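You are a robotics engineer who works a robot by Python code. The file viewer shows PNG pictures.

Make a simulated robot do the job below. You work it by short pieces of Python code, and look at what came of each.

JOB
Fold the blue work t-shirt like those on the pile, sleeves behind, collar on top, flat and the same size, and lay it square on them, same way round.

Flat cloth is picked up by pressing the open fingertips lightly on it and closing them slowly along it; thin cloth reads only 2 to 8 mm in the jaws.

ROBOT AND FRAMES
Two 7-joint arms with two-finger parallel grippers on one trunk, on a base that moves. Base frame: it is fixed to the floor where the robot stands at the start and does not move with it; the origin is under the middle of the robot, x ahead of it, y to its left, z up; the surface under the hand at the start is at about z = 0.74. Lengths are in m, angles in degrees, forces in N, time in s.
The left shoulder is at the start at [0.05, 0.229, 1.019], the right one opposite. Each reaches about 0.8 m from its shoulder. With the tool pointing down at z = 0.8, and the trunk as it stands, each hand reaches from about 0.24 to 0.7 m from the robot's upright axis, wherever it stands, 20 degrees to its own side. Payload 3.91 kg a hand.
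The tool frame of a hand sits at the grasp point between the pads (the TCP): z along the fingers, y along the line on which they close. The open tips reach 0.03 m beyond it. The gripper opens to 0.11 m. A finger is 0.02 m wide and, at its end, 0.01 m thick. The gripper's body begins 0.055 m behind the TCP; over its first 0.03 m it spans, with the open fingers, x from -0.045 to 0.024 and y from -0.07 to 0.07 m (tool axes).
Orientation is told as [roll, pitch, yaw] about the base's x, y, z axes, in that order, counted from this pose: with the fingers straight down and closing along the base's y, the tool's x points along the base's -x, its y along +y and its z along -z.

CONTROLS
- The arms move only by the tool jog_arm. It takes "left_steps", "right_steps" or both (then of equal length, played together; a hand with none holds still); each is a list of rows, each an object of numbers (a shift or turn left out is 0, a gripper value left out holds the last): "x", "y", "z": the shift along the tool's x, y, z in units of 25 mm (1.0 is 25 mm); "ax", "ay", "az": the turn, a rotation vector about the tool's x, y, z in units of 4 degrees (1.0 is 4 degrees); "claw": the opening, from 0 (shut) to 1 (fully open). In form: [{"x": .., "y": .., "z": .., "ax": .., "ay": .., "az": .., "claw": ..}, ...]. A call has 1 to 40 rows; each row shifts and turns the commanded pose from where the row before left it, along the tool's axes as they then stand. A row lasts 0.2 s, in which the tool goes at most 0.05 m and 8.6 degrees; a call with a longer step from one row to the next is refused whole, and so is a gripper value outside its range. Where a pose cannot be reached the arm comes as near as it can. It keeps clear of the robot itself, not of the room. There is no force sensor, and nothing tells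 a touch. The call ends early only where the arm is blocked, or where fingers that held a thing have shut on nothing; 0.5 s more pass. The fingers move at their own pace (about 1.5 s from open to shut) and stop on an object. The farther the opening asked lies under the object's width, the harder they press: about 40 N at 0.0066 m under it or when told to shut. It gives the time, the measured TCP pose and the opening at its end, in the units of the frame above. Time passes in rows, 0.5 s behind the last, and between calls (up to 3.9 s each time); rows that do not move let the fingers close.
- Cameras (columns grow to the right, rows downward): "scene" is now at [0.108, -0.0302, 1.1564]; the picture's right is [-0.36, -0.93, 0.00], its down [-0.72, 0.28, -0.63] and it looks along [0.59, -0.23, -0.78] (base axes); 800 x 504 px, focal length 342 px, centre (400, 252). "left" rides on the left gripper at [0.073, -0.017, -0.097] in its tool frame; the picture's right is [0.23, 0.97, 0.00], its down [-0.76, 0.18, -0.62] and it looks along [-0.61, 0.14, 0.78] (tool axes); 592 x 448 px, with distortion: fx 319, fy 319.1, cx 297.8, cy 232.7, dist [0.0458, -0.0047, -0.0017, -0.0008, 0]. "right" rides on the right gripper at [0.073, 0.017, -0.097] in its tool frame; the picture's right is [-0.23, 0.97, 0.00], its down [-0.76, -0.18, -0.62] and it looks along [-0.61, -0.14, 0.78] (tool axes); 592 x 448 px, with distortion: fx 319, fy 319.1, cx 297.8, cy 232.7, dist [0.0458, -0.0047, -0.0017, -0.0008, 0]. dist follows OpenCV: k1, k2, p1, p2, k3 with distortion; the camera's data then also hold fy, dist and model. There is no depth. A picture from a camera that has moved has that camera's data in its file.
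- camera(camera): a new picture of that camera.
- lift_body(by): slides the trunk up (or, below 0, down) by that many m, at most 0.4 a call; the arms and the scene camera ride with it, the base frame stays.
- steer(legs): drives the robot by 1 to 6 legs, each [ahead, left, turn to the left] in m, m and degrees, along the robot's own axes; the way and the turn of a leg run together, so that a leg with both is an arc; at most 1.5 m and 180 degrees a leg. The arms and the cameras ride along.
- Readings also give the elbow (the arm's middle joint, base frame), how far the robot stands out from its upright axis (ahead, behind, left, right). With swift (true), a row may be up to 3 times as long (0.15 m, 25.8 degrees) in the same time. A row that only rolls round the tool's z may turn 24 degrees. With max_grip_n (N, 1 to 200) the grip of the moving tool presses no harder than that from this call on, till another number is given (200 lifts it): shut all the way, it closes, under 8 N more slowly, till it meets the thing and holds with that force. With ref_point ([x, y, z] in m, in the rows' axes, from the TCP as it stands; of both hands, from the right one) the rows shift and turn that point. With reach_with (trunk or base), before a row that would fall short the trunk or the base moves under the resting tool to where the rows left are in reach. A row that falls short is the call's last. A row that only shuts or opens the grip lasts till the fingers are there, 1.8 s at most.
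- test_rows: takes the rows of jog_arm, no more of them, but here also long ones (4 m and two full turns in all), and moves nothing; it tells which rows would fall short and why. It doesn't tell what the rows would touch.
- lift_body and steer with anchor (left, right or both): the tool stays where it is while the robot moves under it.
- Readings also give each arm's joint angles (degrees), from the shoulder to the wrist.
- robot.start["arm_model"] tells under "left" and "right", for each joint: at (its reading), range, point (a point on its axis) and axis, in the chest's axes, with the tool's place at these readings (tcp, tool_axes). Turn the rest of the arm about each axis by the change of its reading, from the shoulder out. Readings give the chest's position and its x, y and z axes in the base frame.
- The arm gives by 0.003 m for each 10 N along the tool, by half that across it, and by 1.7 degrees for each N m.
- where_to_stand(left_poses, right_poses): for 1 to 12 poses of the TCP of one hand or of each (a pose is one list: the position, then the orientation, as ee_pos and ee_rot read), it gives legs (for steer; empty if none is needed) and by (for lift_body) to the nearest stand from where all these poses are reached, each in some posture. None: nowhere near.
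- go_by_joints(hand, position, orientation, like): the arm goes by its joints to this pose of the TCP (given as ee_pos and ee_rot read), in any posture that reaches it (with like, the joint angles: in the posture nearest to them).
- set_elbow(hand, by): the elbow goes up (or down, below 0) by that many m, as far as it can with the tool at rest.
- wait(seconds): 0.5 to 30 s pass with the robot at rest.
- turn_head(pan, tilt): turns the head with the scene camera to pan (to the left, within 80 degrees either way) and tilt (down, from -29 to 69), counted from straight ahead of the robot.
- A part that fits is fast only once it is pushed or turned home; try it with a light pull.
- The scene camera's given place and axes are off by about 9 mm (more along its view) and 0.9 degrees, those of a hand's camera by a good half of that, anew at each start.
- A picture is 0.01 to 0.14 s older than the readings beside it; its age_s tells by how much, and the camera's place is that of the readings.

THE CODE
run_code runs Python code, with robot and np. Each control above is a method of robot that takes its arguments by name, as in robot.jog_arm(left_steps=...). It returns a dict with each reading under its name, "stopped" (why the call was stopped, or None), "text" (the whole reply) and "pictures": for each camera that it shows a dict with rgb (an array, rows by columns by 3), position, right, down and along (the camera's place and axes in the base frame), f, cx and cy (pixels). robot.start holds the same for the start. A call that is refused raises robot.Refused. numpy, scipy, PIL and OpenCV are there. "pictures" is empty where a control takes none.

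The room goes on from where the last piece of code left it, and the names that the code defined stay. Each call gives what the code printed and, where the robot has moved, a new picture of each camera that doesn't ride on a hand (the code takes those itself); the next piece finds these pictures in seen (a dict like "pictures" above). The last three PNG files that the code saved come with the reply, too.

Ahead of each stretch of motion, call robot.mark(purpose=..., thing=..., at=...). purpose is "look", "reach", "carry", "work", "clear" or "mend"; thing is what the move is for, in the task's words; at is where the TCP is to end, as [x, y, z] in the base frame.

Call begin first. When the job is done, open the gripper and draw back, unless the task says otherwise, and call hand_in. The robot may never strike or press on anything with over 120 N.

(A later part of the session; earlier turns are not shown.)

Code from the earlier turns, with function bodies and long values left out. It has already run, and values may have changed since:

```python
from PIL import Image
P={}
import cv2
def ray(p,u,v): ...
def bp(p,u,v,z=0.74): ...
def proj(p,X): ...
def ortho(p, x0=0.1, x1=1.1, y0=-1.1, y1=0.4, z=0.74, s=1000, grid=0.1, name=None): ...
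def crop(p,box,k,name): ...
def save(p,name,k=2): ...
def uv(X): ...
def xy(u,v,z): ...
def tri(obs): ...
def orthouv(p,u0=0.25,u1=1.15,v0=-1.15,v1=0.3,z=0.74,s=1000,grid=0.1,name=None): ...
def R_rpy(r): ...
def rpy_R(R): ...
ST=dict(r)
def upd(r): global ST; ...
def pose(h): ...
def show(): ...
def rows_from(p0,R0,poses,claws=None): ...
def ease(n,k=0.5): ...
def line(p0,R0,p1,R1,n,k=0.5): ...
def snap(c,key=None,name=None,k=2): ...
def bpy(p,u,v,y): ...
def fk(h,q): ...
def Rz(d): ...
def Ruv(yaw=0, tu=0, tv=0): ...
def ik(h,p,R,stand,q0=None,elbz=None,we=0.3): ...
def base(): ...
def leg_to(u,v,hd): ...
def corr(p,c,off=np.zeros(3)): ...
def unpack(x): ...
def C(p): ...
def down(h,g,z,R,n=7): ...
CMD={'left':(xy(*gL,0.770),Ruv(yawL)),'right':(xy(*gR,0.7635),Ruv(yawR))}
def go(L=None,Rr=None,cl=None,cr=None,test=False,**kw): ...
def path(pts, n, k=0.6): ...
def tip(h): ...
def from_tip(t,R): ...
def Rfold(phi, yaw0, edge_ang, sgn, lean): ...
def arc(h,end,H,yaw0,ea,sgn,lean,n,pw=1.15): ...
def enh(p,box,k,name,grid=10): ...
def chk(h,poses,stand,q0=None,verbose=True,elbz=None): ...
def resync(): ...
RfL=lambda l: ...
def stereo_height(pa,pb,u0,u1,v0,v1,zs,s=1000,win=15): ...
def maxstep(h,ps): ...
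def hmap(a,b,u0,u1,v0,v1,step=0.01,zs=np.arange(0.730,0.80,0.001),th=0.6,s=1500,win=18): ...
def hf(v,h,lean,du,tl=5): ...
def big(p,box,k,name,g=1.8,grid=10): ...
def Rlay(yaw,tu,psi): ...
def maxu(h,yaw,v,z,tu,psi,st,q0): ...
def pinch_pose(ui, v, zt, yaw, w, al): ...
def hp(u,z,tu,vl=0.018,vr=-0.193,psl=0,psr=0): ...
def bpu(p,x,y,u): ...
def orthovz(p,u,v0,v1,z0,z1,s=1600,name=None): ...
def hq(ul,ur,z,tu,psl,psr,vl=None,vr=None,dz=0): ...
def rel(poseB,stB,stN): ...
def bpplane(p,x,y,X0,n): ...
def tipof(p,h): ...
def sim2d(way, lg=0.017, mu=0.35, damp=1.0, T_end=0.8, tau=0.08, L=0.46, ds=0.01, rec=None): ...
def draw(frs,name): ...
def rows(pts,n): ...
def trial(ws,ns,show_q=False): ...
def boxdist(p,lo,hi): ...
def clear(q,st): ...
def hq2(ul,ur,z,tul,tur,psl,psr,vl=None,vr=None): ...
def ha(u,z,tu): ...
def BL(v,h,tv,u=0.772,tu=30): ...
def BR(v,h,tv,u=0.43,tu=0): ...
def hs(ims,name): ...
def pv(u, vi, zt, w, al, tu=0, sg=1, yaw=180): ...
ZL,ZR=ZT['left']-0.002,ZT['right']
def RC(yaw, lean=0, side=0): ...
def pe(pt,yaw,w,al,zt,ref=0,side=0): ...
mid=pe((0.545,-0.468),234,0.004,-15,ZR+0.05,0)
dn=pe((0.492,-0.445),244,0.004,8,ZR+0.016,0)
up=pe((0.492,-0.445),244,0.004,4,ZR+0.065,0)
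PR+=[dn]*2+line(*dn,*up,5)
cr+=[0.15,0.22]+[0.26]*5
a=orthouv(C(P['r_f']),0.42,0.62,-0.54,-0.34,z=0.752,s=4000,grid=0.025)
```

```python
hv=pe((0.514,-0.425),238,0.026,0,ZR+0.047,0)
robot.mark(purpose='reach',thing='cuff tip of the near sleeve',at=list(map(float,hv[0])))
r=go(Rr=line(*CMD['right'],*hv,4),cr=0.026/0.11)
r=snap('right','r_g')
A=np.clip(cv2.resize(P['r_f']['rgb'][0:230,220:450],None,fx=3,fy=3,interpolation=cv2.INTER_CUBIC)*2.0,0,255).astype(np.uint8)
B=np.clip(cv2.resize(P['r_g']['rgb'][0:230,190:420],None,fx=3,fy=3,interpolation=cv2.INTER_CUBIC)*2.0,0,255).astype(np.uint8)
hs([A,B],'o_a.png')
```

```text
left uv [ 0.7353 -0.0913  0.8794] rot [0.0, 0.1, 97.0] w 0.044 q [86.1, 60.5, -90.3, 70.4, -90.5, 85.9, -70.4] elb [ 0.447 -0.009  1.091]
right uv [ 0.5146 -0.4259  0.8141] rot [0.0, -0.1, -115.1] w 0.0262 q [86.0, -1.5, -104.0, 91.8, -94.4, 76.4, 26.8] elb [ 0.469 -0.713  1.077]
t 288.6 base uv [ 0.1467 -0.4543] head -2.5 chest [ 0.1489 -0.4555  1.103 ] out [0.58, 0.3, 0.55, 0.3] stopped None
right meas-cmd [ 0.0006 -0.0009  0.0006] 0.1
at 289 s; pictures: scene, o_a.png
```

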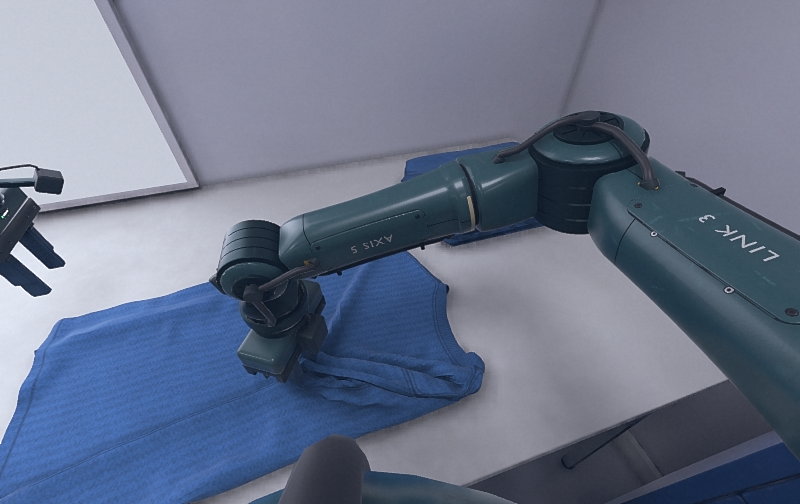

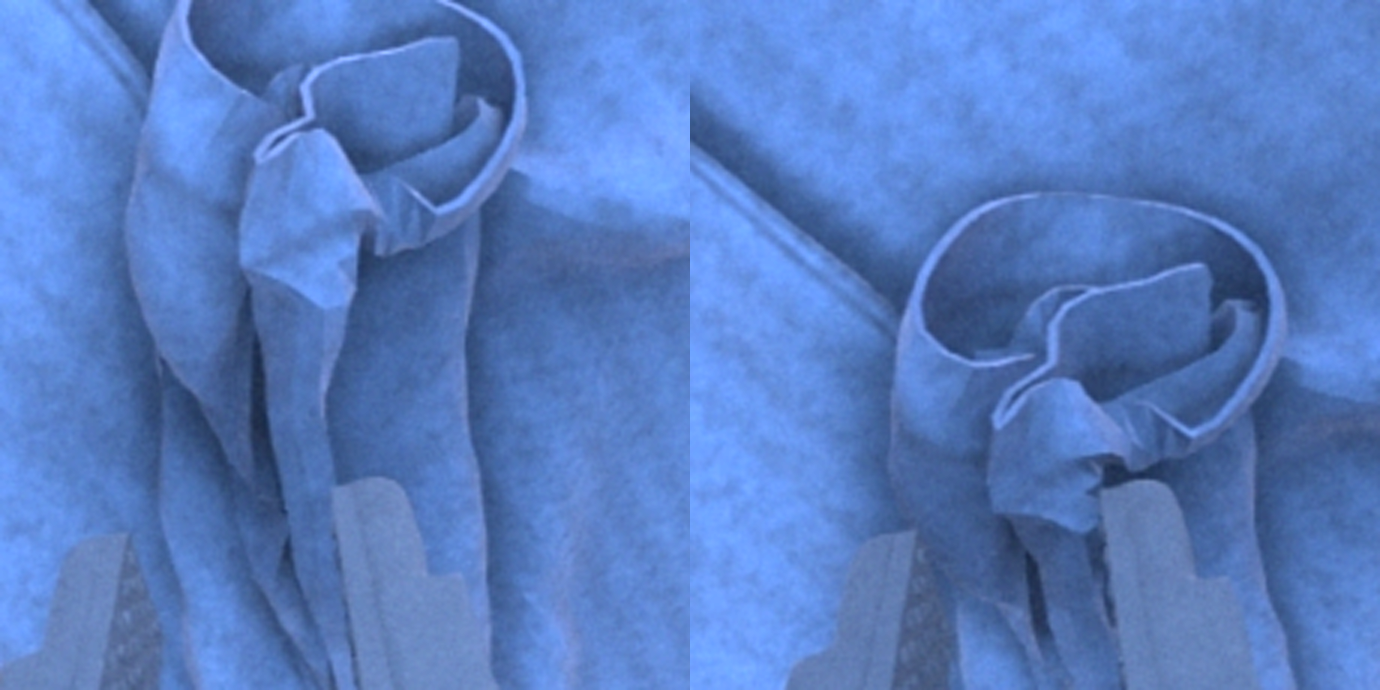

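```python
def T2(a,b):
    X,res=tri([(C(P['r_f']),220+a[0]/3,a[1]/3),(C(P['r_g']),190+(b[0]-690)/3,b[1]/3)]); return uv(X).round(4),np.round(res,1).tolist()
for nm,a,b in [('tip',(258,160),(997,427)),('knob top',(322,129),(1072,380)),('knob back',(325,308),(1085,530)),('knob left',(243,268),(993,510)),('inner flap',(455,38),(1203,264)),('right cuff',(437,213),(1192,438)),('lower corner',(185,30),(920,325)),('low r',(480,100),(1250,302))]:
    print(nm,T2(a,b))
print(tip('right'))
```

```text
tip (array([ 0.5265, -0.409 ,  0.7833]), [[-1.1, -0.7], [1.1, 0.6]])
knob top (array([ 0.5357, -0.4142,  0.7729]), [[0.1, 0.1], [-0.1, -0.0]])
knob back (array([ 0.5218, -0.4324,  0.7765]), [[-1.0, -0.6], [1.0, 0.5]])
knob left (array([ 0.5161, -0.4183,  0.7813]), [[-1.5, -1.0], [1.6, 0.8]])
inner flap (array([ 0.5579, -0.4204,  0.7582]), [[-0.5, -0.3], [0.6, 0.3]])
right cuff (array([ 0.5425, -0.4338,  0.7734]), [[-0.6, -0.3], [0.6, 0.3]])
lower corner (array([ 0.5283, -0.3927,  0.7797]), [[-0.4, -0.3], [0.4, 0.2]])
low r (array([ 0.5587, -0.4329,  0.7481]), [[0.7, 0.4], [-0.7, -0.3]])
[ 0.514  -0.425   0.7835]
at 289 s; pictures: none, as the robot has not moved
```

```python
g=pe((0.5225,-0.4225),238,0.026,-6,0.7685,0)
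r=go(Rr=line(*CMD['right'],*g,3))
r=snap('right','r_h')
big(P['r_h'],(180,60,420,260),5,'b_a.png',g=2.0,grid=20)
```

```text
left uv [ 0.7353 -0.0911  0.8793] rot [0.0, 0.1, 97.1] w 0.044 q [86.1, 60.5, -90.3, 70.4, -90.5, 85.9, -70.4] elb [ 0.447 -0.009  1.091]
right uv [ 0.5265 -0.4245  0.8018] rot [-5.9, -0.2, -115.0] w 0.0262 q [82.8, -0.8, -102.6, 85.9, -90.6, 75.3, 19.3] elb [ 0.466 -0.717  1.06 ]
t 289.5 base uv [ 0.1467 -0.4543] head -2.5 chest [ 0.149  -0.4554  1.103 ] out [0.58, 0.3, 0.55, 0.3] stopped None
right meas-cmd [ 0.0013 -0.0004  0.0013] 0.2
at 290 s; pictures: scene, b_a.png
```

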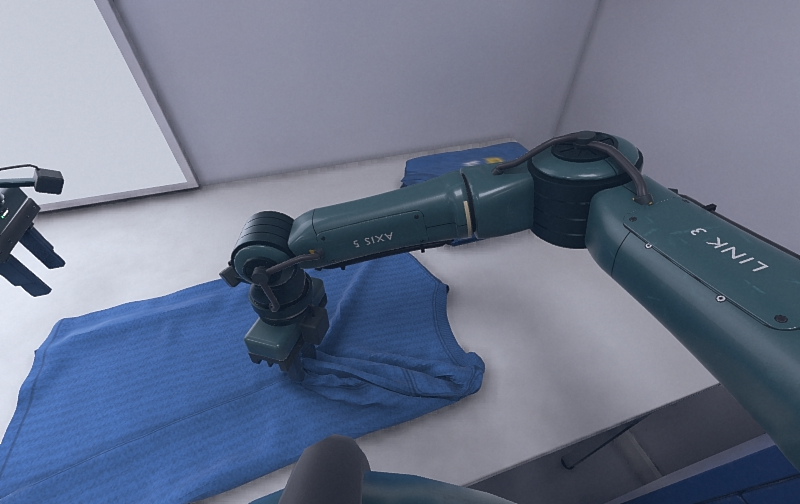

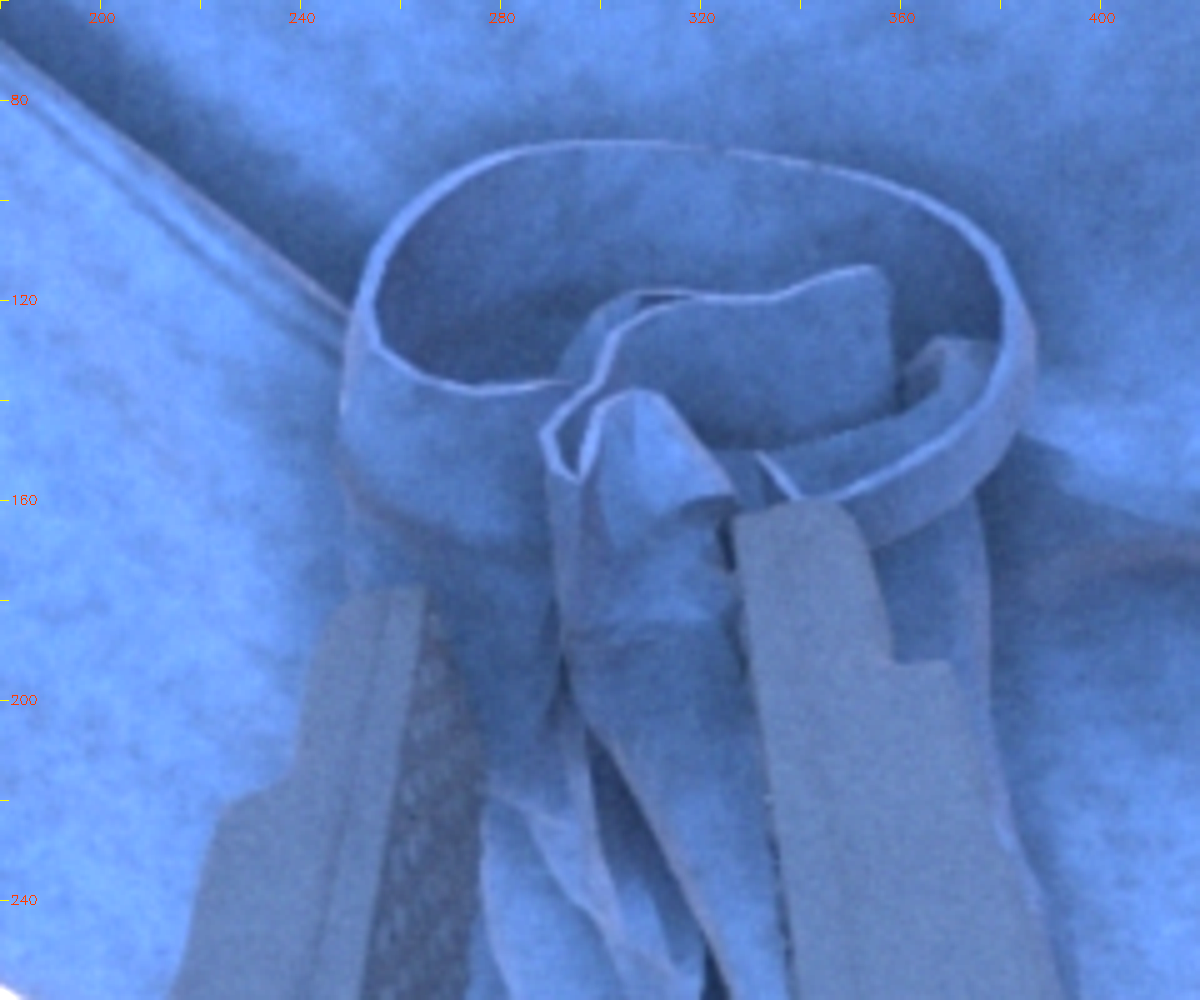

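```python
def T3(a,c,key='r_f',ox=220):
    X,res=tri([(C(P[key]),ox+a[0]/3,a[1]/3),(C(P['r_h']),180+c[0]/5,60+c[1]/5)]); return uv(X).round(4),np.round(res,1).tolist()
print('tip',T3((258,160),(570,478)))
print('knob top',T3((322,129),(645,390)))
print('inner flap',T3((455,38),(875,268)))
print('lower corner',T3((185,30),(378,345)))
print('wall',T3((205,405),(490,797)))
print(uv(pose('right')[0]+pose('right')[1][:,2]*0.03))
```

```text
tip (array([ 0.5258, -0.4139,  0.7576]), [[0.1, 0.1], [-0.1, -0.1]])
knob top (array([ 0.5359, -0.4158,  0.7537]), [[-3.1, -3.3], [3.4, 2.8]])
inner flap (array([ 0.5583, -0.4204,  0.7545]), [[-1.7, -1.6], [1.9, 1.4]])
lower corner (array([ 0.528 , -0.3926,  0.7693]), [[-1.5, -1.7], [1.7, 1.3]])
wall (array([ 0.4944, -0.4348,  0.7618]), [[-2.9, -2.4], [2.9, 2.2]])
[ 0.52381714 -0.42298123  0.7719591 ]
at 290 s; pictures: none, as the robot has not moved
```

```python
s=snap('scene','s_h')
big(P['s_h'],(250,335,350,410),10,'b_a.png',g=2.0,grid=10)
cs=C(P['s_h']); ch=C(P['r_h'])
for z in (0.755,0.765,0.775,0.785):
    X=bp(ch,180+570/5,60+478/5,z); Y=bp(ch,180+378/5,60+345/5,z); print(z,uv(X).round(3),proj(cs,X).round(1),uv(Y).round(3),proj(cs,Y).round(1))
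p,R=pose('right')
for sy in(-1,1):
    for sx in(-1,1): print(sy,sx,proj(cs,p+R@np.array([0.01*sx,sy*0.018,0.03])).round(1))
```

```text
0.755 [ 0.525 -0.415  0.755] [299.1 375.6] [ 0.521 -0.393  0.755] [284.3 382.1]
0.765 [ 0.529 -0.412  0.765] [295.5 370.2] [ 0.526 -0.392  0.765] [281.5 376.3]
0.775 [ 0.534 -0.409  0.775] [291.8 364.7] [ 0.531 -0.391  0.775] [278.7 370.3]
0.785 [ 0.538 -0.407  0.785] [288.  359.1] [ 0.535 -0.39   0.785] [275.9 364.1]
-1 -1 [303.3 382.4]
-1 1 [290.  378.8]
1 -1 [314.7 360.1]
1 1 [302.1 356.9]
at 290 s; pictures: b_a.png
```

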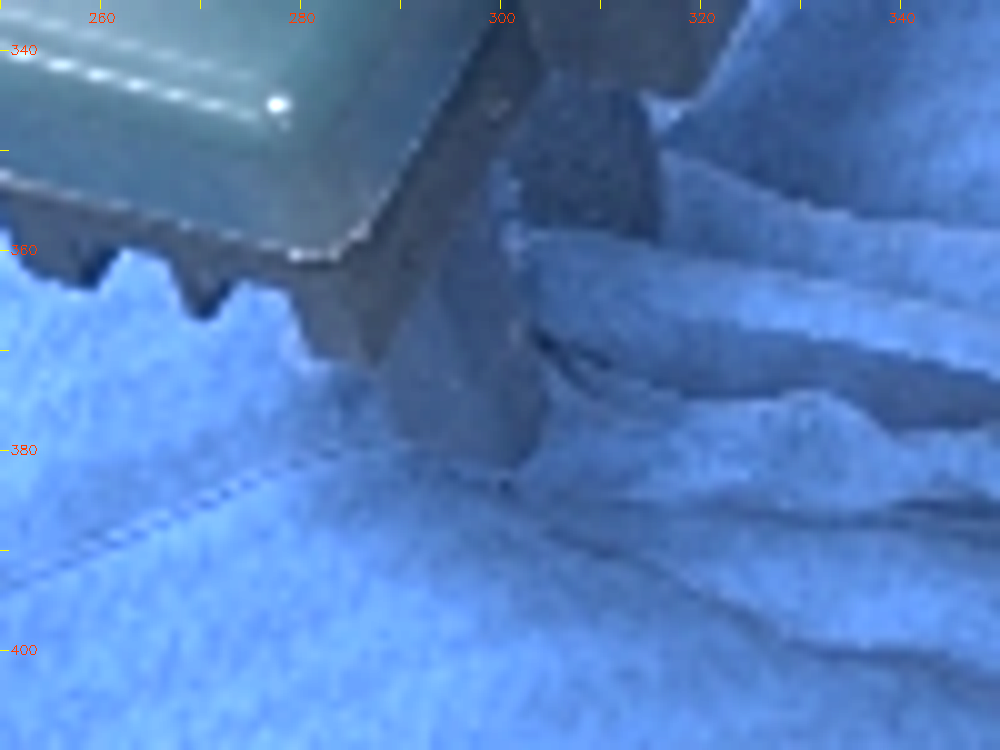

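```python
g2=pe((0.527,-0.4245),238,0.004,-6,0.7675,0)
PR=line(*CMD['right'],*g2,4)+[g2]*2
cr=[0.02/0.11,0.013/0.11,0.006/0.11,0,0,0]
up=pe((0.53,-0.43),238,0.004,-6,0.795,0)
PR+=line(*g2,*up,3); cr+=[0]*3
r=go(Rr=PR,cr=cr)
r=snap('right','r_i','r_b.png',2); s=snap('scene','s_i')
big(P['s_i'],(220,280,500,470),4,'b_b.png',g=1.6,grid=20)
```

```text
left uv [ 0.7353 -0.0912  0.8793] rot [0.0, 0.1, 97.1] w 0.044 q [86.1, 60.5, -90.3, 70.4, -90.5, 85.9, -70.4] elb [ 0.447 -0.009  1.091]
right uv [ 0.5328 -0.4326  0.8266] rot [-5.8, -0.2, -115.0] w 0.0024 q [85.2, 0.7, -100.6, 87.1, -88.6, 77.5, 18.5] elb [ 0.467 -0.725  1.073]
t 291.8 base uv [ 0.1467 -0.4543] head -2.5 chest [ 0.149  -0.4555  1.103 ] out [0.58, 0.3, 0.55, 0.3] stopped None
right meas-cmd [ 0.0001 -0.0009  0.0007] 0.3
at 292 s; pictures: scene, r_b.png, b_b.png
```

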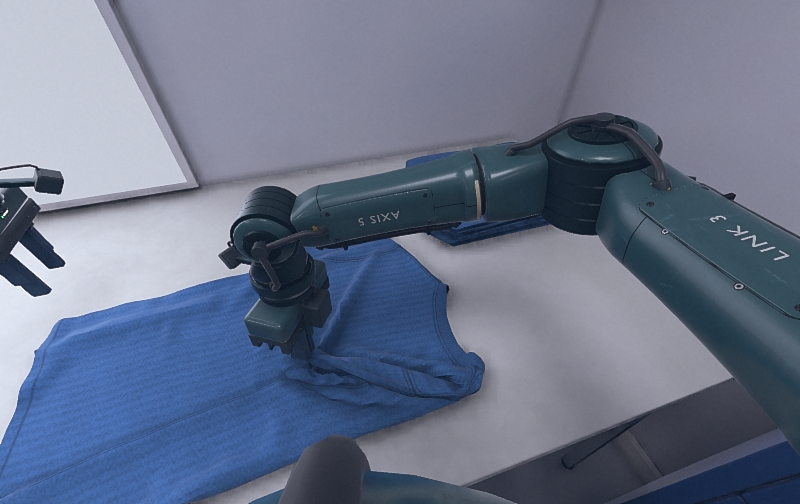

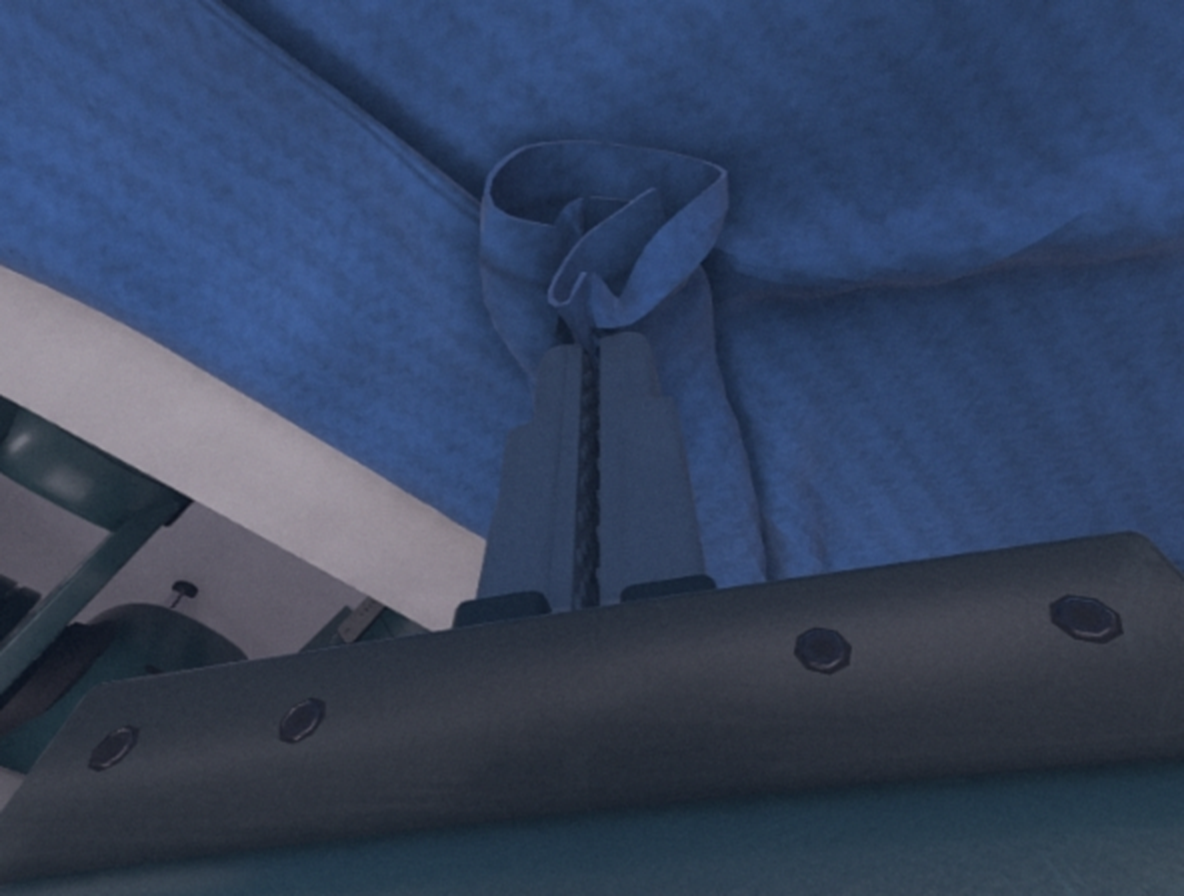

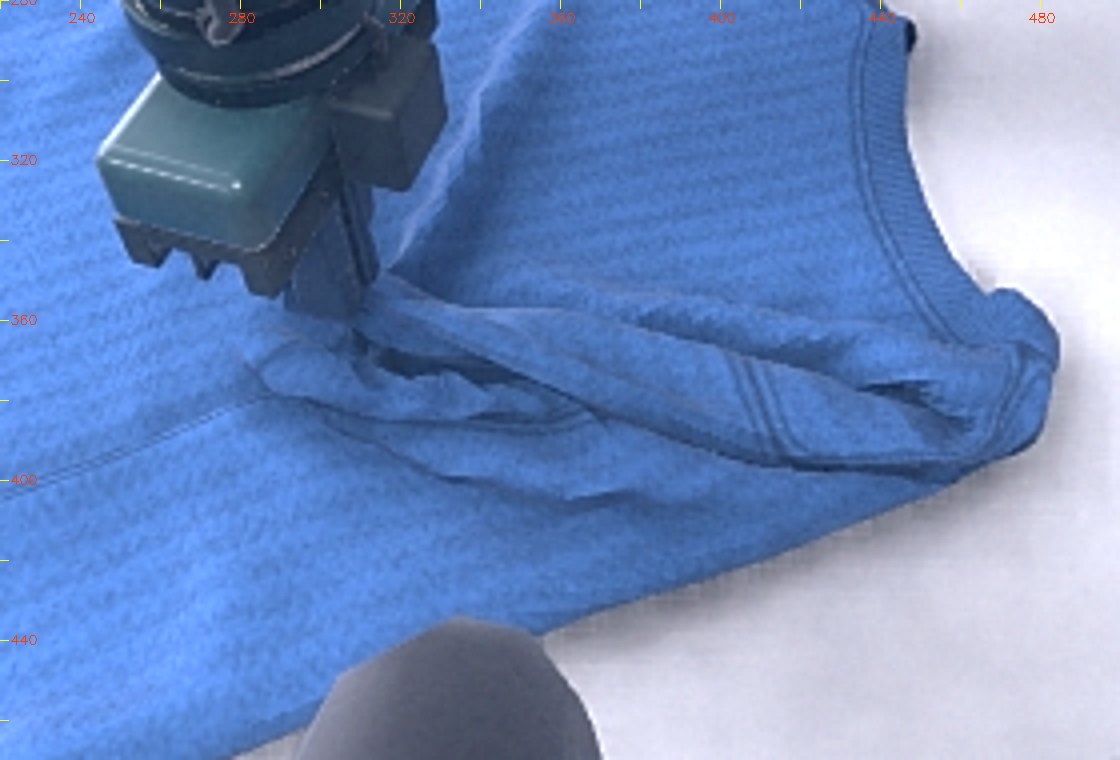

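```python
Lh=from_tip((0.462,-0.07,0.815),Ruv(90,0,0))
PL=path([CMD['left'],from_tip((0.58,-0.08,0.845),Ruv(90,0,0)),Lh],10)
t=robot.test_rows(left_steps=rows_from(*CMD['left'],PL)); print(t['text'],maxstep('left',PL))
chk('left',PL[::3],(*base(),1.103))
robot.mark(purpose='reach',thing='hem corner of the near flap',at=list(map(float,Lh[0])))
r=go(PL,cl=0.03/0.11)
l=snap('left','l_i','l_b.png',2)
b=orthouv(C(P['l_i']),0.32,0.60,-0.2,0.06,z=0.748,s=3000,grid=0.025)
Image.fromarray(np.clip(b*1.3,0,255).astype(np.uint8)).save('o_a.png')
```

```text
every row is in reach (np.float64(0.0365), np.float64(0.0))
left [ 0.72  -0.089  0.88 ] [ 86.  63. -90.  75. -91.  86. -69.] 0.0 0.0 [0.43 0.   1.09]
left [ 0.633 -0.084  0.878] [ 85.  79. -91.  98. -92.  85. -60.] 0.0 0.0 [0.36 0.05 1.1 ]
left [ 0.527 -0.076  0.866] [ 83.  97. -93. 120. -94.  81. -56.] 0.0 0.0 [0.27 0.07 1.1 ]
left [ 0.462 -0.07   0.845] [ 81. 108. -98. 131. -99.  76. -57.] 0.0 0.0 [0.21 0.07 1.11]
left uv [ 0.4614 -0.071   0.8449] rot [-0.2, 0.0, 97.0] w 0.03 q [83.3, 108.5, -100.5, 131.2, -99.8, 75.9, -56.7] elb [0.207 0.071 1.111]
right uv [ 0.5327 -0.4323  0.827 ] rot [-5.8, -0.2, -115.0] w 0.0024 q [84.8, 0.7, -100.5, 87.0, -89.0, 77.5, 18.4] elb [ 0.467 -0.725  1.073]
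t 294.4 base uv [ 0.1467 -0.4543] head -2.5 chest [ 0.1486 -0.4554  1.105 ] out [0.46, 0.3, 0.59, 0.3] stopped None
left meas-cmd [-0.0006 -0.001  -0.0001] 0.2
at 295 s; pictures: scene, l_b.png, o_a.png
```

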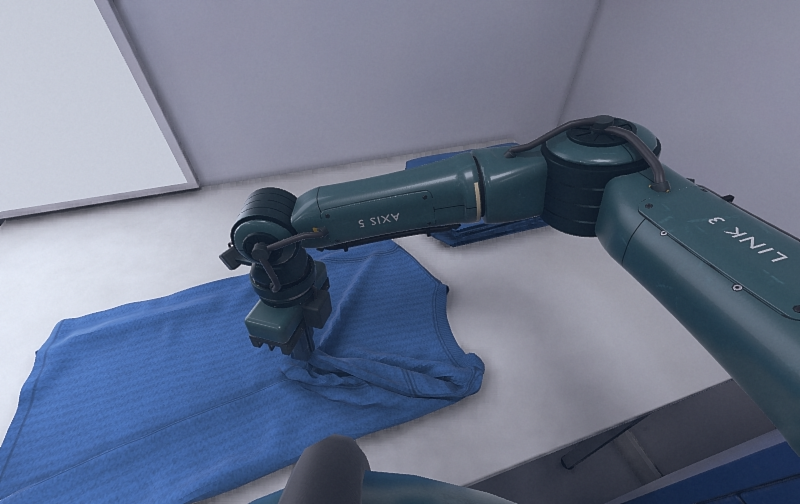

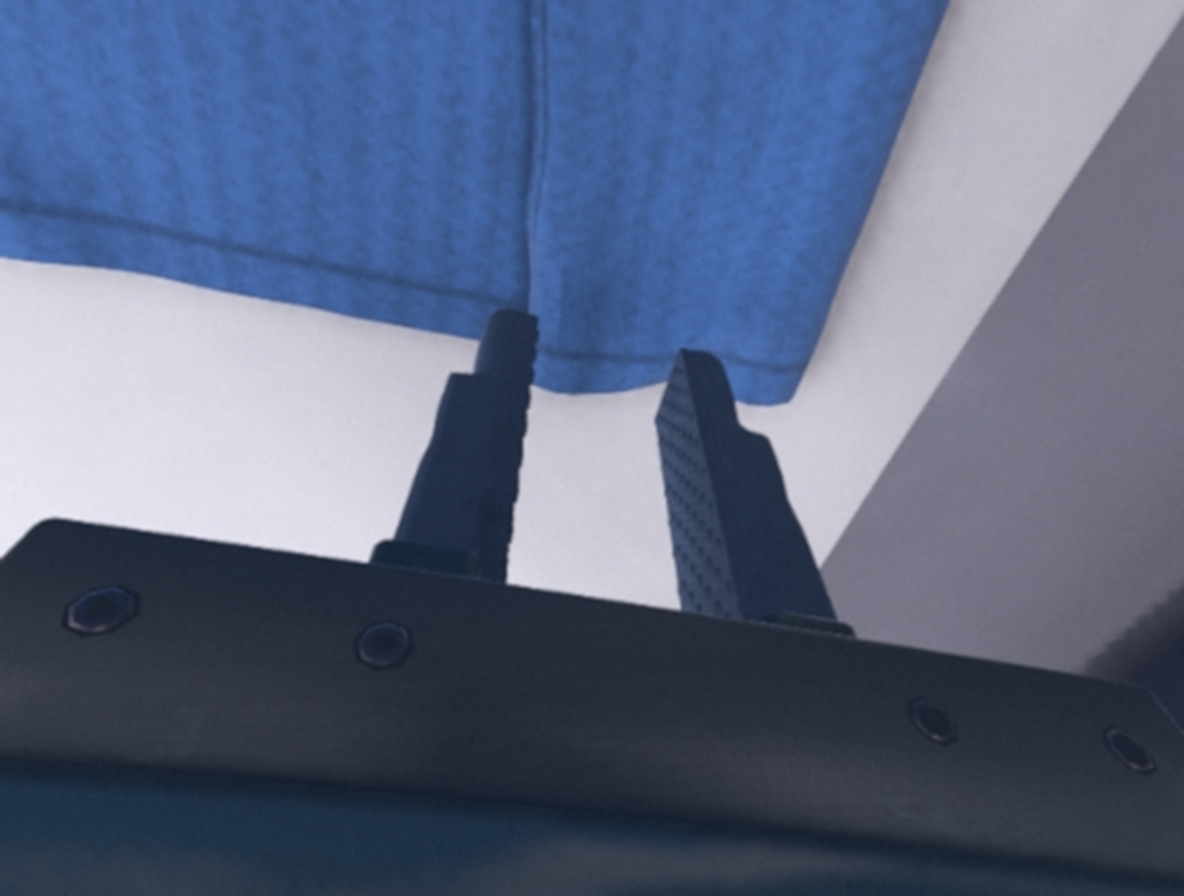

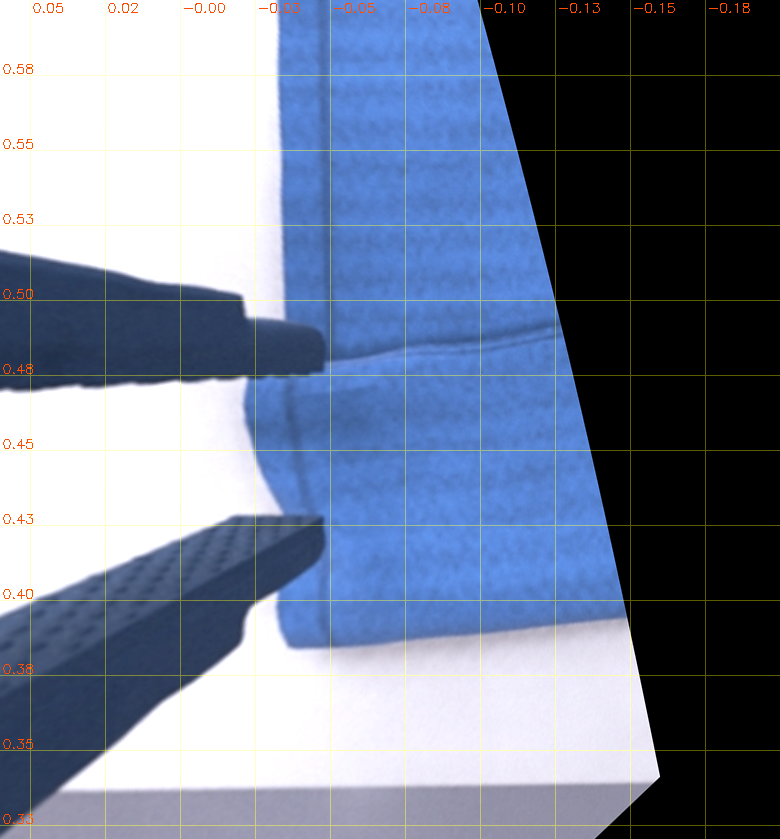

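```python
print(list(P.keys())[:60])
p0=robot.start['pictures']['scene']; 
try:
    q=dict(p0); q['cam']='scene'
    orthouv(q,0.25,1.15,-0.9,0.35,z=0.74,s=900,grid=0.05,name='o_a.png')
except Exception as e: print(e)
```

```text
['scene', 'left', 'right', 's1', 'r1', 's2', 'l2', 'r2', 's3', 'l3', 'r3', 'l4', 'r4', 'l5', 'r5', 's5', 'l6', 'r6', 's6', 'l7', 'r7', 's7', 'l8', 'r8', 's8', 'l9', 'r9', 'l10', 'r10', 's10', 'l11', 'r11', 's11', 'l12', 'r12', 'l13', 'r13', 's13', 'l14', 'r14', 's14', 'l15', 'r15', 's15', 'l16', 'r16', 's16', 'r17', 's17', 'l18', 's18', 'l19', 's19', 'l20', 's20', 'l21', 's21', 'l22', 's22', 'r23']
at 295 s; pictures: o_a.png
```

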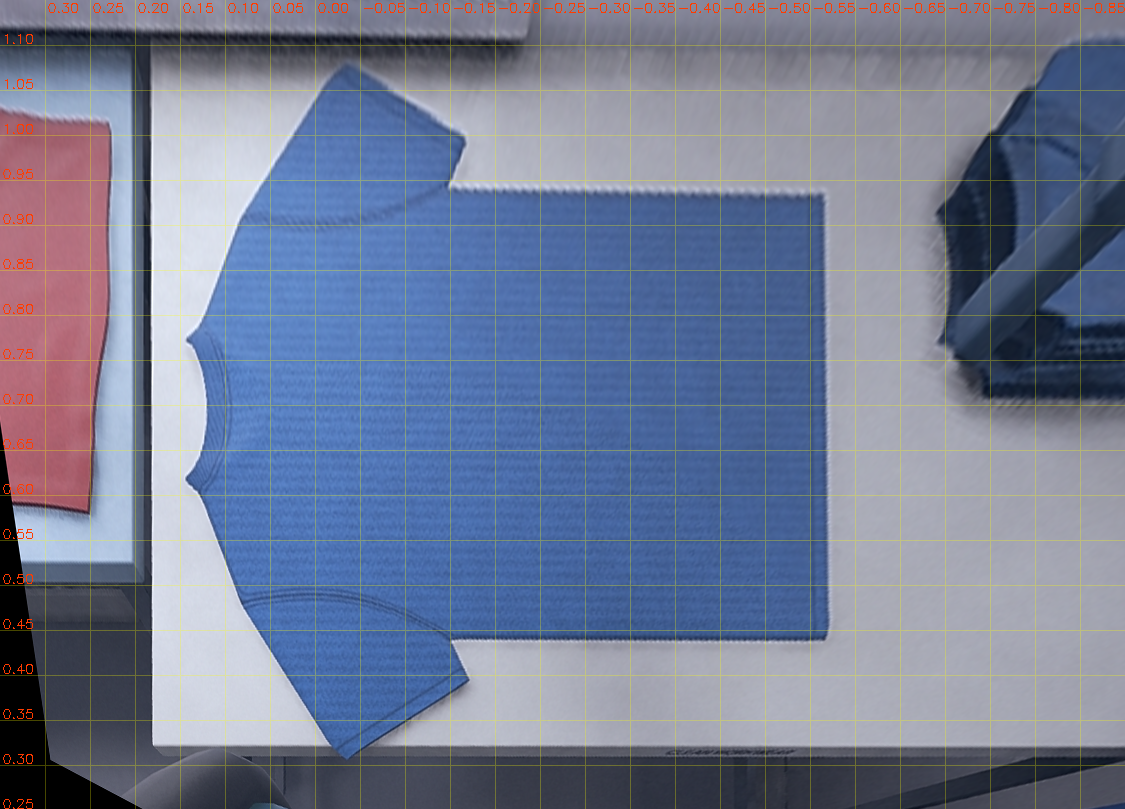

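```python
end=pe((0.648,-0.508),217,0.004,-26,ZR+0.016,0)
PR=path([CMD['right'],pe((0.55,-0.468),230,0.004,-10,ZR+0.11,0),pe((0.61,-0.498),222,0.004,-20,ZR+0.075,0),end],12)
t=robot.test_rows(right_steps=rows_from(*CMD['right'],PR)); print(t['text'],maxstep('right',PR))
robot.mark(purpose='work',thing='near sleeve of the blue t-shirt, spread on the back',at=list(map(float,end[0])))
if 'every row' in t['text']:
    r=go(Rr=PR)
    r=snap('right','r_j','r_b.png',2); s=snap('scene','s_j')
    a=orthouv(C(P['s_j']),0.3,1.0,-0.8,0.1,z=0.742,s=1200,grid=0.05,name='o_a.png')
```

```text
every row is in reach (np.float64(0.0269), np.float64(3.8))
left uv [ 0.4619 -0.0708  0.8449] rot [0.0, -0.1, 97.0] w 0.03 q [83.2, 108.8, -98.8, 131.4, -98.6, 77.1, -57.0] elb [0.206 0.071 1.105]
right uv [ 0.6558 -0.5191  0.7843] rot [-25.9, 0.0, -136.0] w 0.0022 q [75.1, 3.9, -91.0, 48.0, -73.5, 80.3, -6.2] elb [ 0.456 -0.74   1.018]
t 297.3 base uv [ 0.1467 -0.4543] head -2.5 chest [ 0.1486 -0.4555  1.098 ] out [0.64, 0.3, 0.59, 0.3] stopped None
right meas-cmd [-0.0001 -0.0006  0.0005] 0.1
at 298 s; pictures: scene, r_b.png, o_a.png
```

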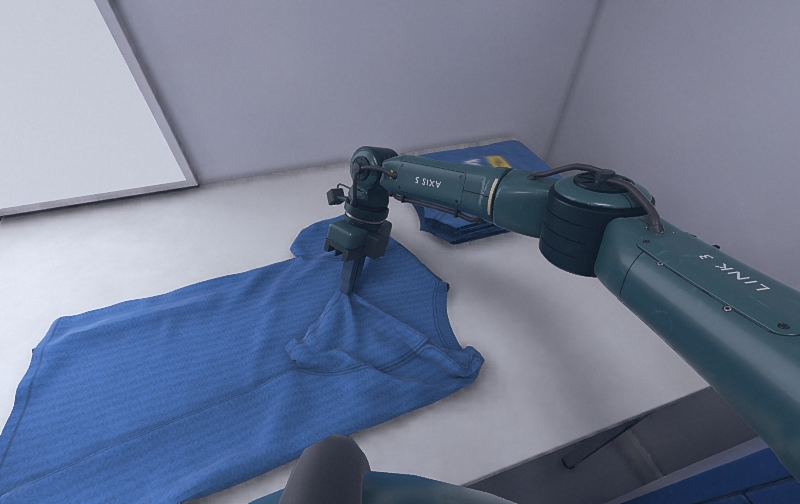

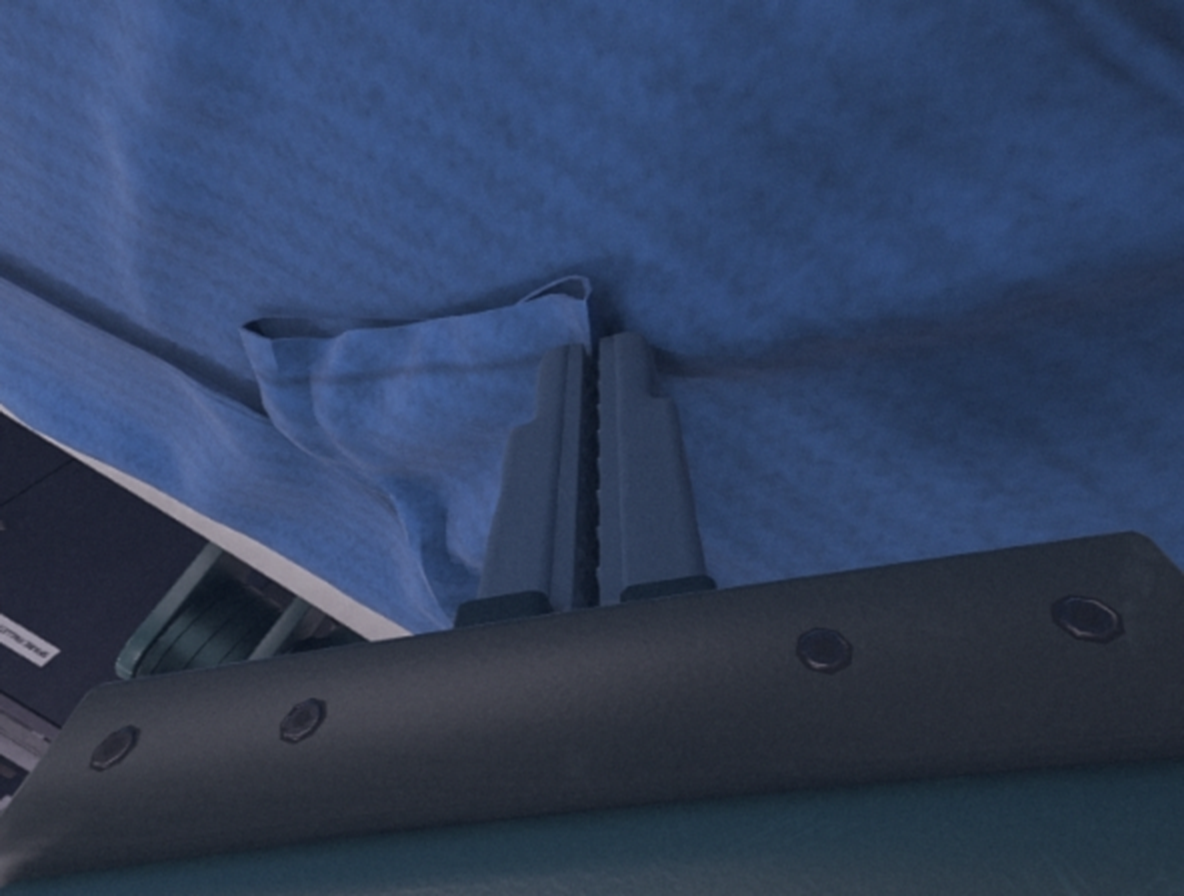

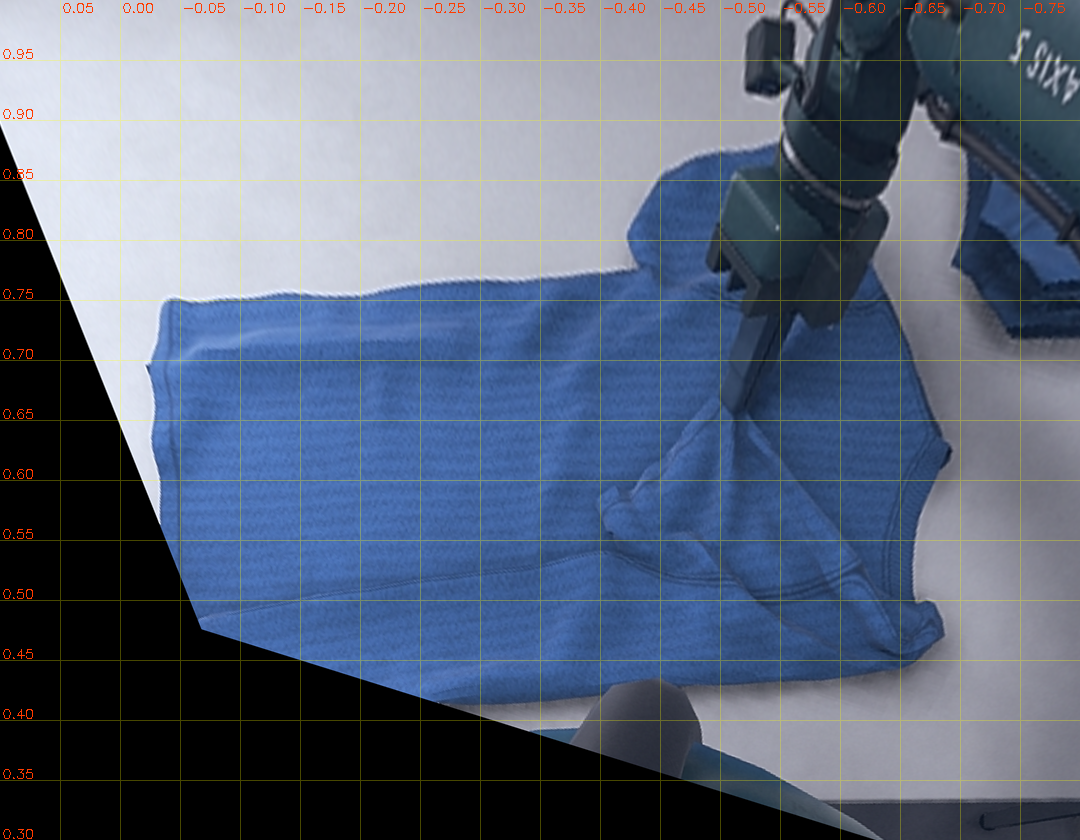

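```python
e2=pe((0.643,-0.535),212,0.004,-28,ZR+0.013,0)
PR=line(*CMD['right'],*e2,4); cr=[0]*4
PR+=[e2]*2; cr+=[0.12,0.17]
w1=(e2[0]-e2[1][:,2]*0.03+xy(0.003,-0.005,0),e2[1])
up=from_tip((0.66,-0.575,0.84),Ruv(205,0,0))
PR+=path([e2,w1,up],7); cr+=[0.17]*3+[0.3]*4
t=robot.test_rows(right_steps=rows_from(*CMD['right'],PR)); print(t['text'],maxstep('right',PR))
if 'every row' in t['text']:
    r=go(Rr=PR,cr=cr)
    r=snap('right','r_j','r_b.png',2); s=snap('scene','s_j')
    a=orthouv(C(P['s_j']),0.3,1.0,-0.8,0.1,z=0.742,s=1200,grid=0.05,name='o_a.png')
```

```text
every row is in reach (np.float64(0.0184), np.float64(7.3))
left uv [ 0.4619 -0.0708  0.8448] rot [0.0, 0.0, 97.0] w 0.03 q [83.2, 108.7, -98.8, 131.4, -98.6, 77.1, -57.0] elb [0.206 0.071 1.105]
right uv [ 0.6603 -0.5766  0.8712] rot [0.0, 0.2, -148.0] w 0.0332 q [90.7, 13.4, -98.2, 73.2, -87.0, 82.3, 25.0] elb [ 0.454 -0.792  1.099]
t 301.0 base uv [ 0.1467 -0.4543] head -2.5 chest [ 0.1486 -0.4554  1.0979] out [0.62, 0.3, 0.59, 0.35] stopped None
right meas-cmd [ 0.0003 -0.0016  0.0012] 0.2
at 301 s; pictures: scene, r_b.png, o_a.png
```

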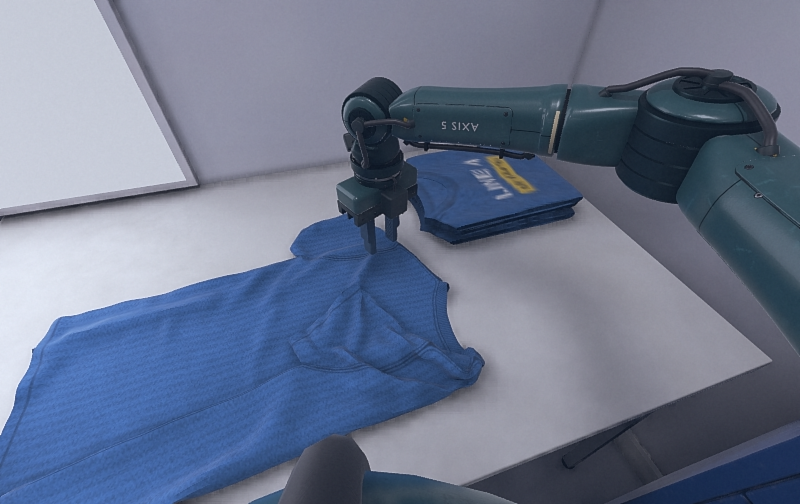

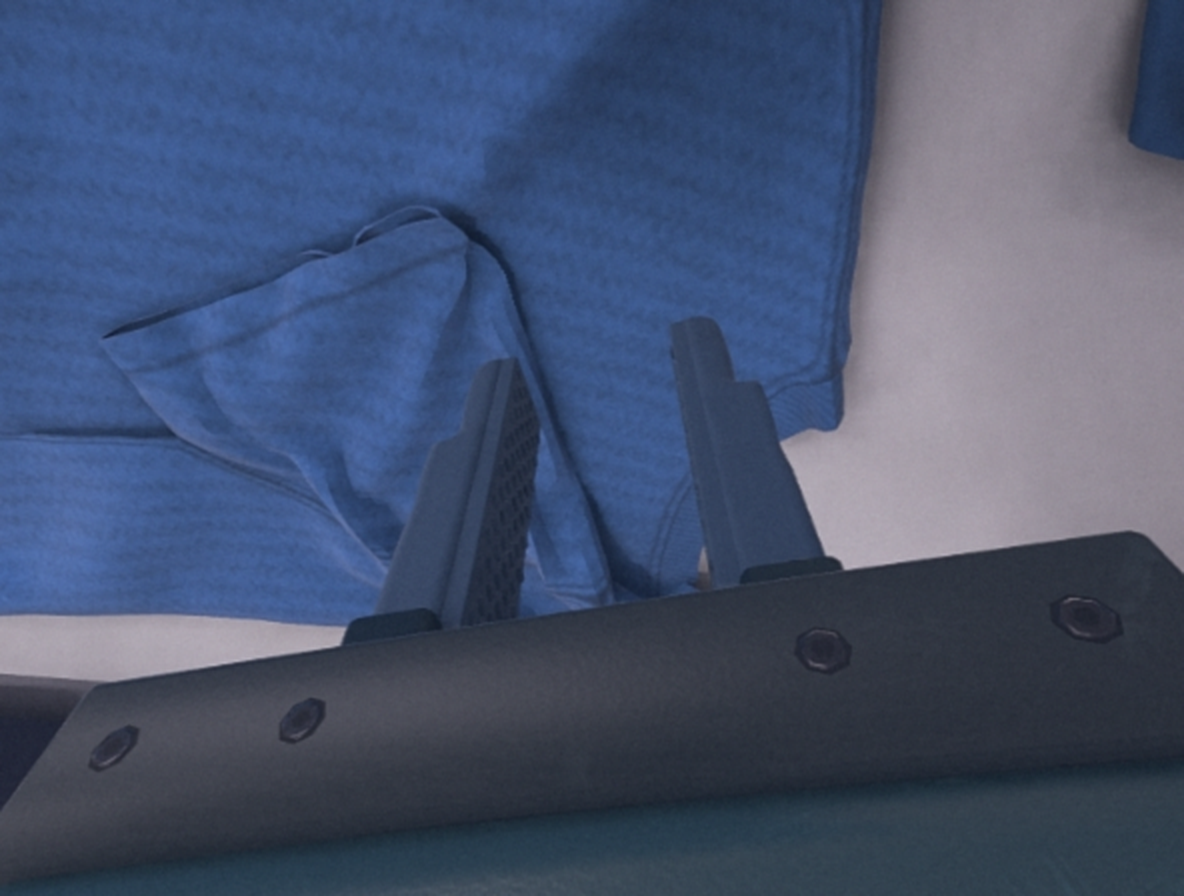

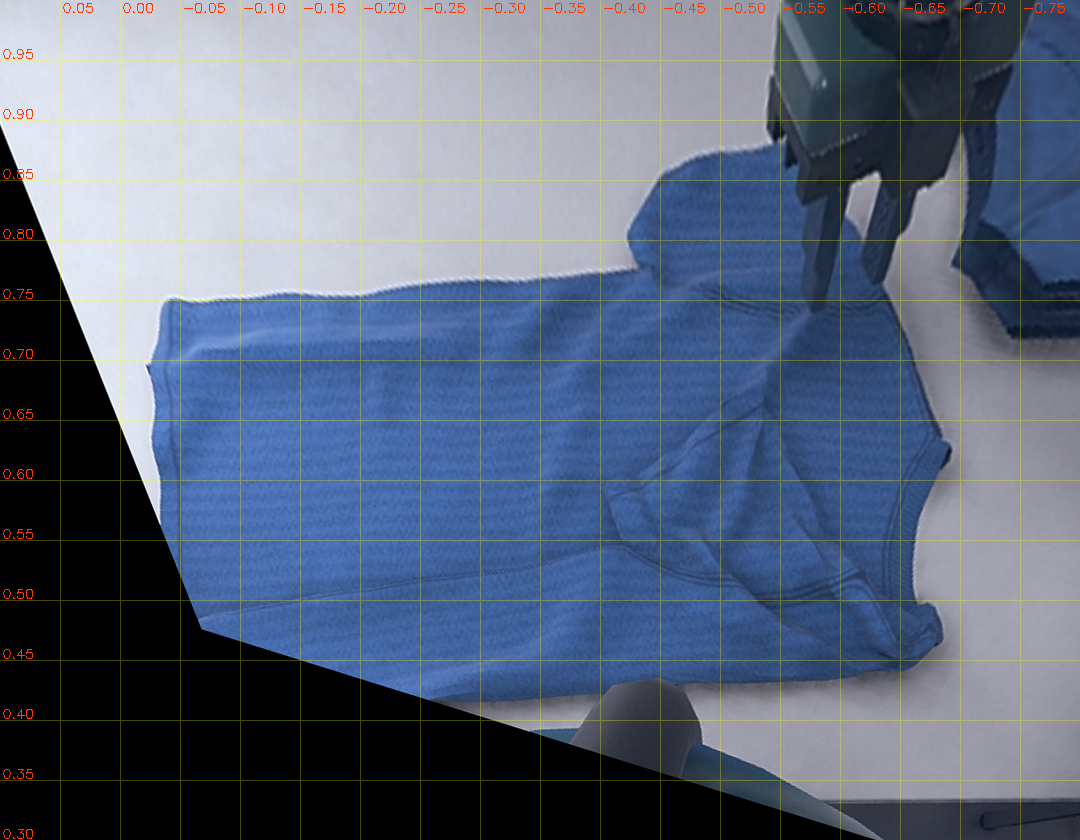

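```python
for st in [(0.19,-0.40,-5.5,1.098),(0.195,-0.42,-5,1.098)]:
    print(st)
    chk('left',[pe((0.745,-0.06),90,0.04,8,ZL,0),pe((0.66,-0.06),90,0.004,-10,ZL+0.09,0),pe((0.57,-0.065),90,0.004,-35,ZL+0.008,0)],st,q0=[86,60,-90,70,-90,86,-70])
    q=np.array(ST['right_joint angles'],float)
    for pz in [pe((0.85,-0.575),215,0.035,-7,ZR,0,20),pe((0.85,-0.575),215,0.035,-7,ZR,0,-20),pe((0.69,-0.58),270,0.004,0,ZR+0.15,0,0),pe((0.53,-0.59),325,0.004,25,ZR+0.02,0,0),pe((0.53,-0.59),325,0.004,-25,ZR+0.02,0,0)]:
        q,e,ea,el=ik('right',*pz,st,q0=q); print('  R',uv(pz[1][:,2]).round(2),q.round(0),round(e,4),el.round(3),clear(q,st))
```

```text
(0.19, -0.4, -5.5, 1.098)
left [ 0.749 -0.06   0.775] [ 76.  48. -93.  62. -89.  82. -71.] 0.0 0.0 [0.5  0.02 1.04]
left [ 0.655 -0.06   0.862] [  81.   77.  -88.  110. -101.   76.  -50.] 0.0 0.0 [0.38 0.11 1.08]
left [ 0.553 -0.065  0.779] [  68.   95. -110.  135. -163.   46.  -10.] 0.0 0.0 [0.28 0.13 1.09]
  R [ 0.21  0.29 -0.93] [ 75.   7. -88.  24. -80.  62. -30.] 0.0 [ 0.515 -0.679  1.019] (np.float64(0.223), np.float64(0.333))
  R [-0.35 -0.09 -0.93] [ 78.  -8. -99.   8. -88.  82. -24.] 0.0621 [ 0.52  -0.599  1.034] (np.float64(0.242), np.float64(0.338))
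  R [ 0.  0. -1.] [ 93.  30. -93.  85. -87.  89. -40.] 0.0 [ 0.481 -0.796  1.112] (np.float64(0.208), np.float64(0.299))
  R [ 0.24  0.35 -0.91] [  77.   64. -107.  130. -119.   48.  -77.] 0.0 [ 0.34  -0.916  1.058] (np.float64(0.122), np.float64(0.148))
  R [-0.24 -0.35 -0.91] [  85.   26. -110.  104.  -92.   93.  -72.] 0.0 [ 0.49  -0.779  1.067] (np.float64(0.201), np.float64(0.302))
(0.195, -0.42, -5, 1.098)
left [ 0.749 -0.06   0.775] [ 76.  49. -93.  61. -89.  82. -73.] 0.0 0.0 [0.49 0.01 1.05]
left [ 0.655 -0.06   0.862] [  81.   79.  -88.  109. -100.   75.  -53.] 0.0 0.0 [0.37 0.1  1.09]
left [ 0.553 -0.065  0.779] [  73.   98. -115.  134. -161.   42.  -14.] 0.0 0.0 [0.27 0.11 1.1 ]
  R [ 0.21  0.29 -0.93] [ 75.   9. -89.  31. -82.  60. -24.] 0.0 [ 0.52  -0.708  1.019] (np.float64(0.207), np.float64(0.314))
  R [-0.35 -0.09 -0.93] [  79.   -9. -102.    8.  -84.   83.  -22.] 0.0597 [ 0.526 -0.61   1.034] (np.float64(0.226), np.float64(0.32))
  R [ 0.  0. -1.] [ 96.  28. -97.  87. -84.  86. -37.] 0.0 [ 0.493 -0.806  1.126] (np.float64(0.205), np.float64(0.293))
  R [ 0.24  0.35 -0.91] [  81.   60. -111.  131. -123.   48.  -70.] 0.0 [ 0.367 -0.926  1.063] (np.float64(0.132), np.float64(0.168))
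  R [-0.24 -0.35 -0.91] [  87.   23. -112.  104.  -89.   91.  -69.] 0.0 [ 0.507 -0.781  1.075] (np.float64(0.199), np.float64(0.297))
at 301 s; pictures: none, as the robot has not moved
```

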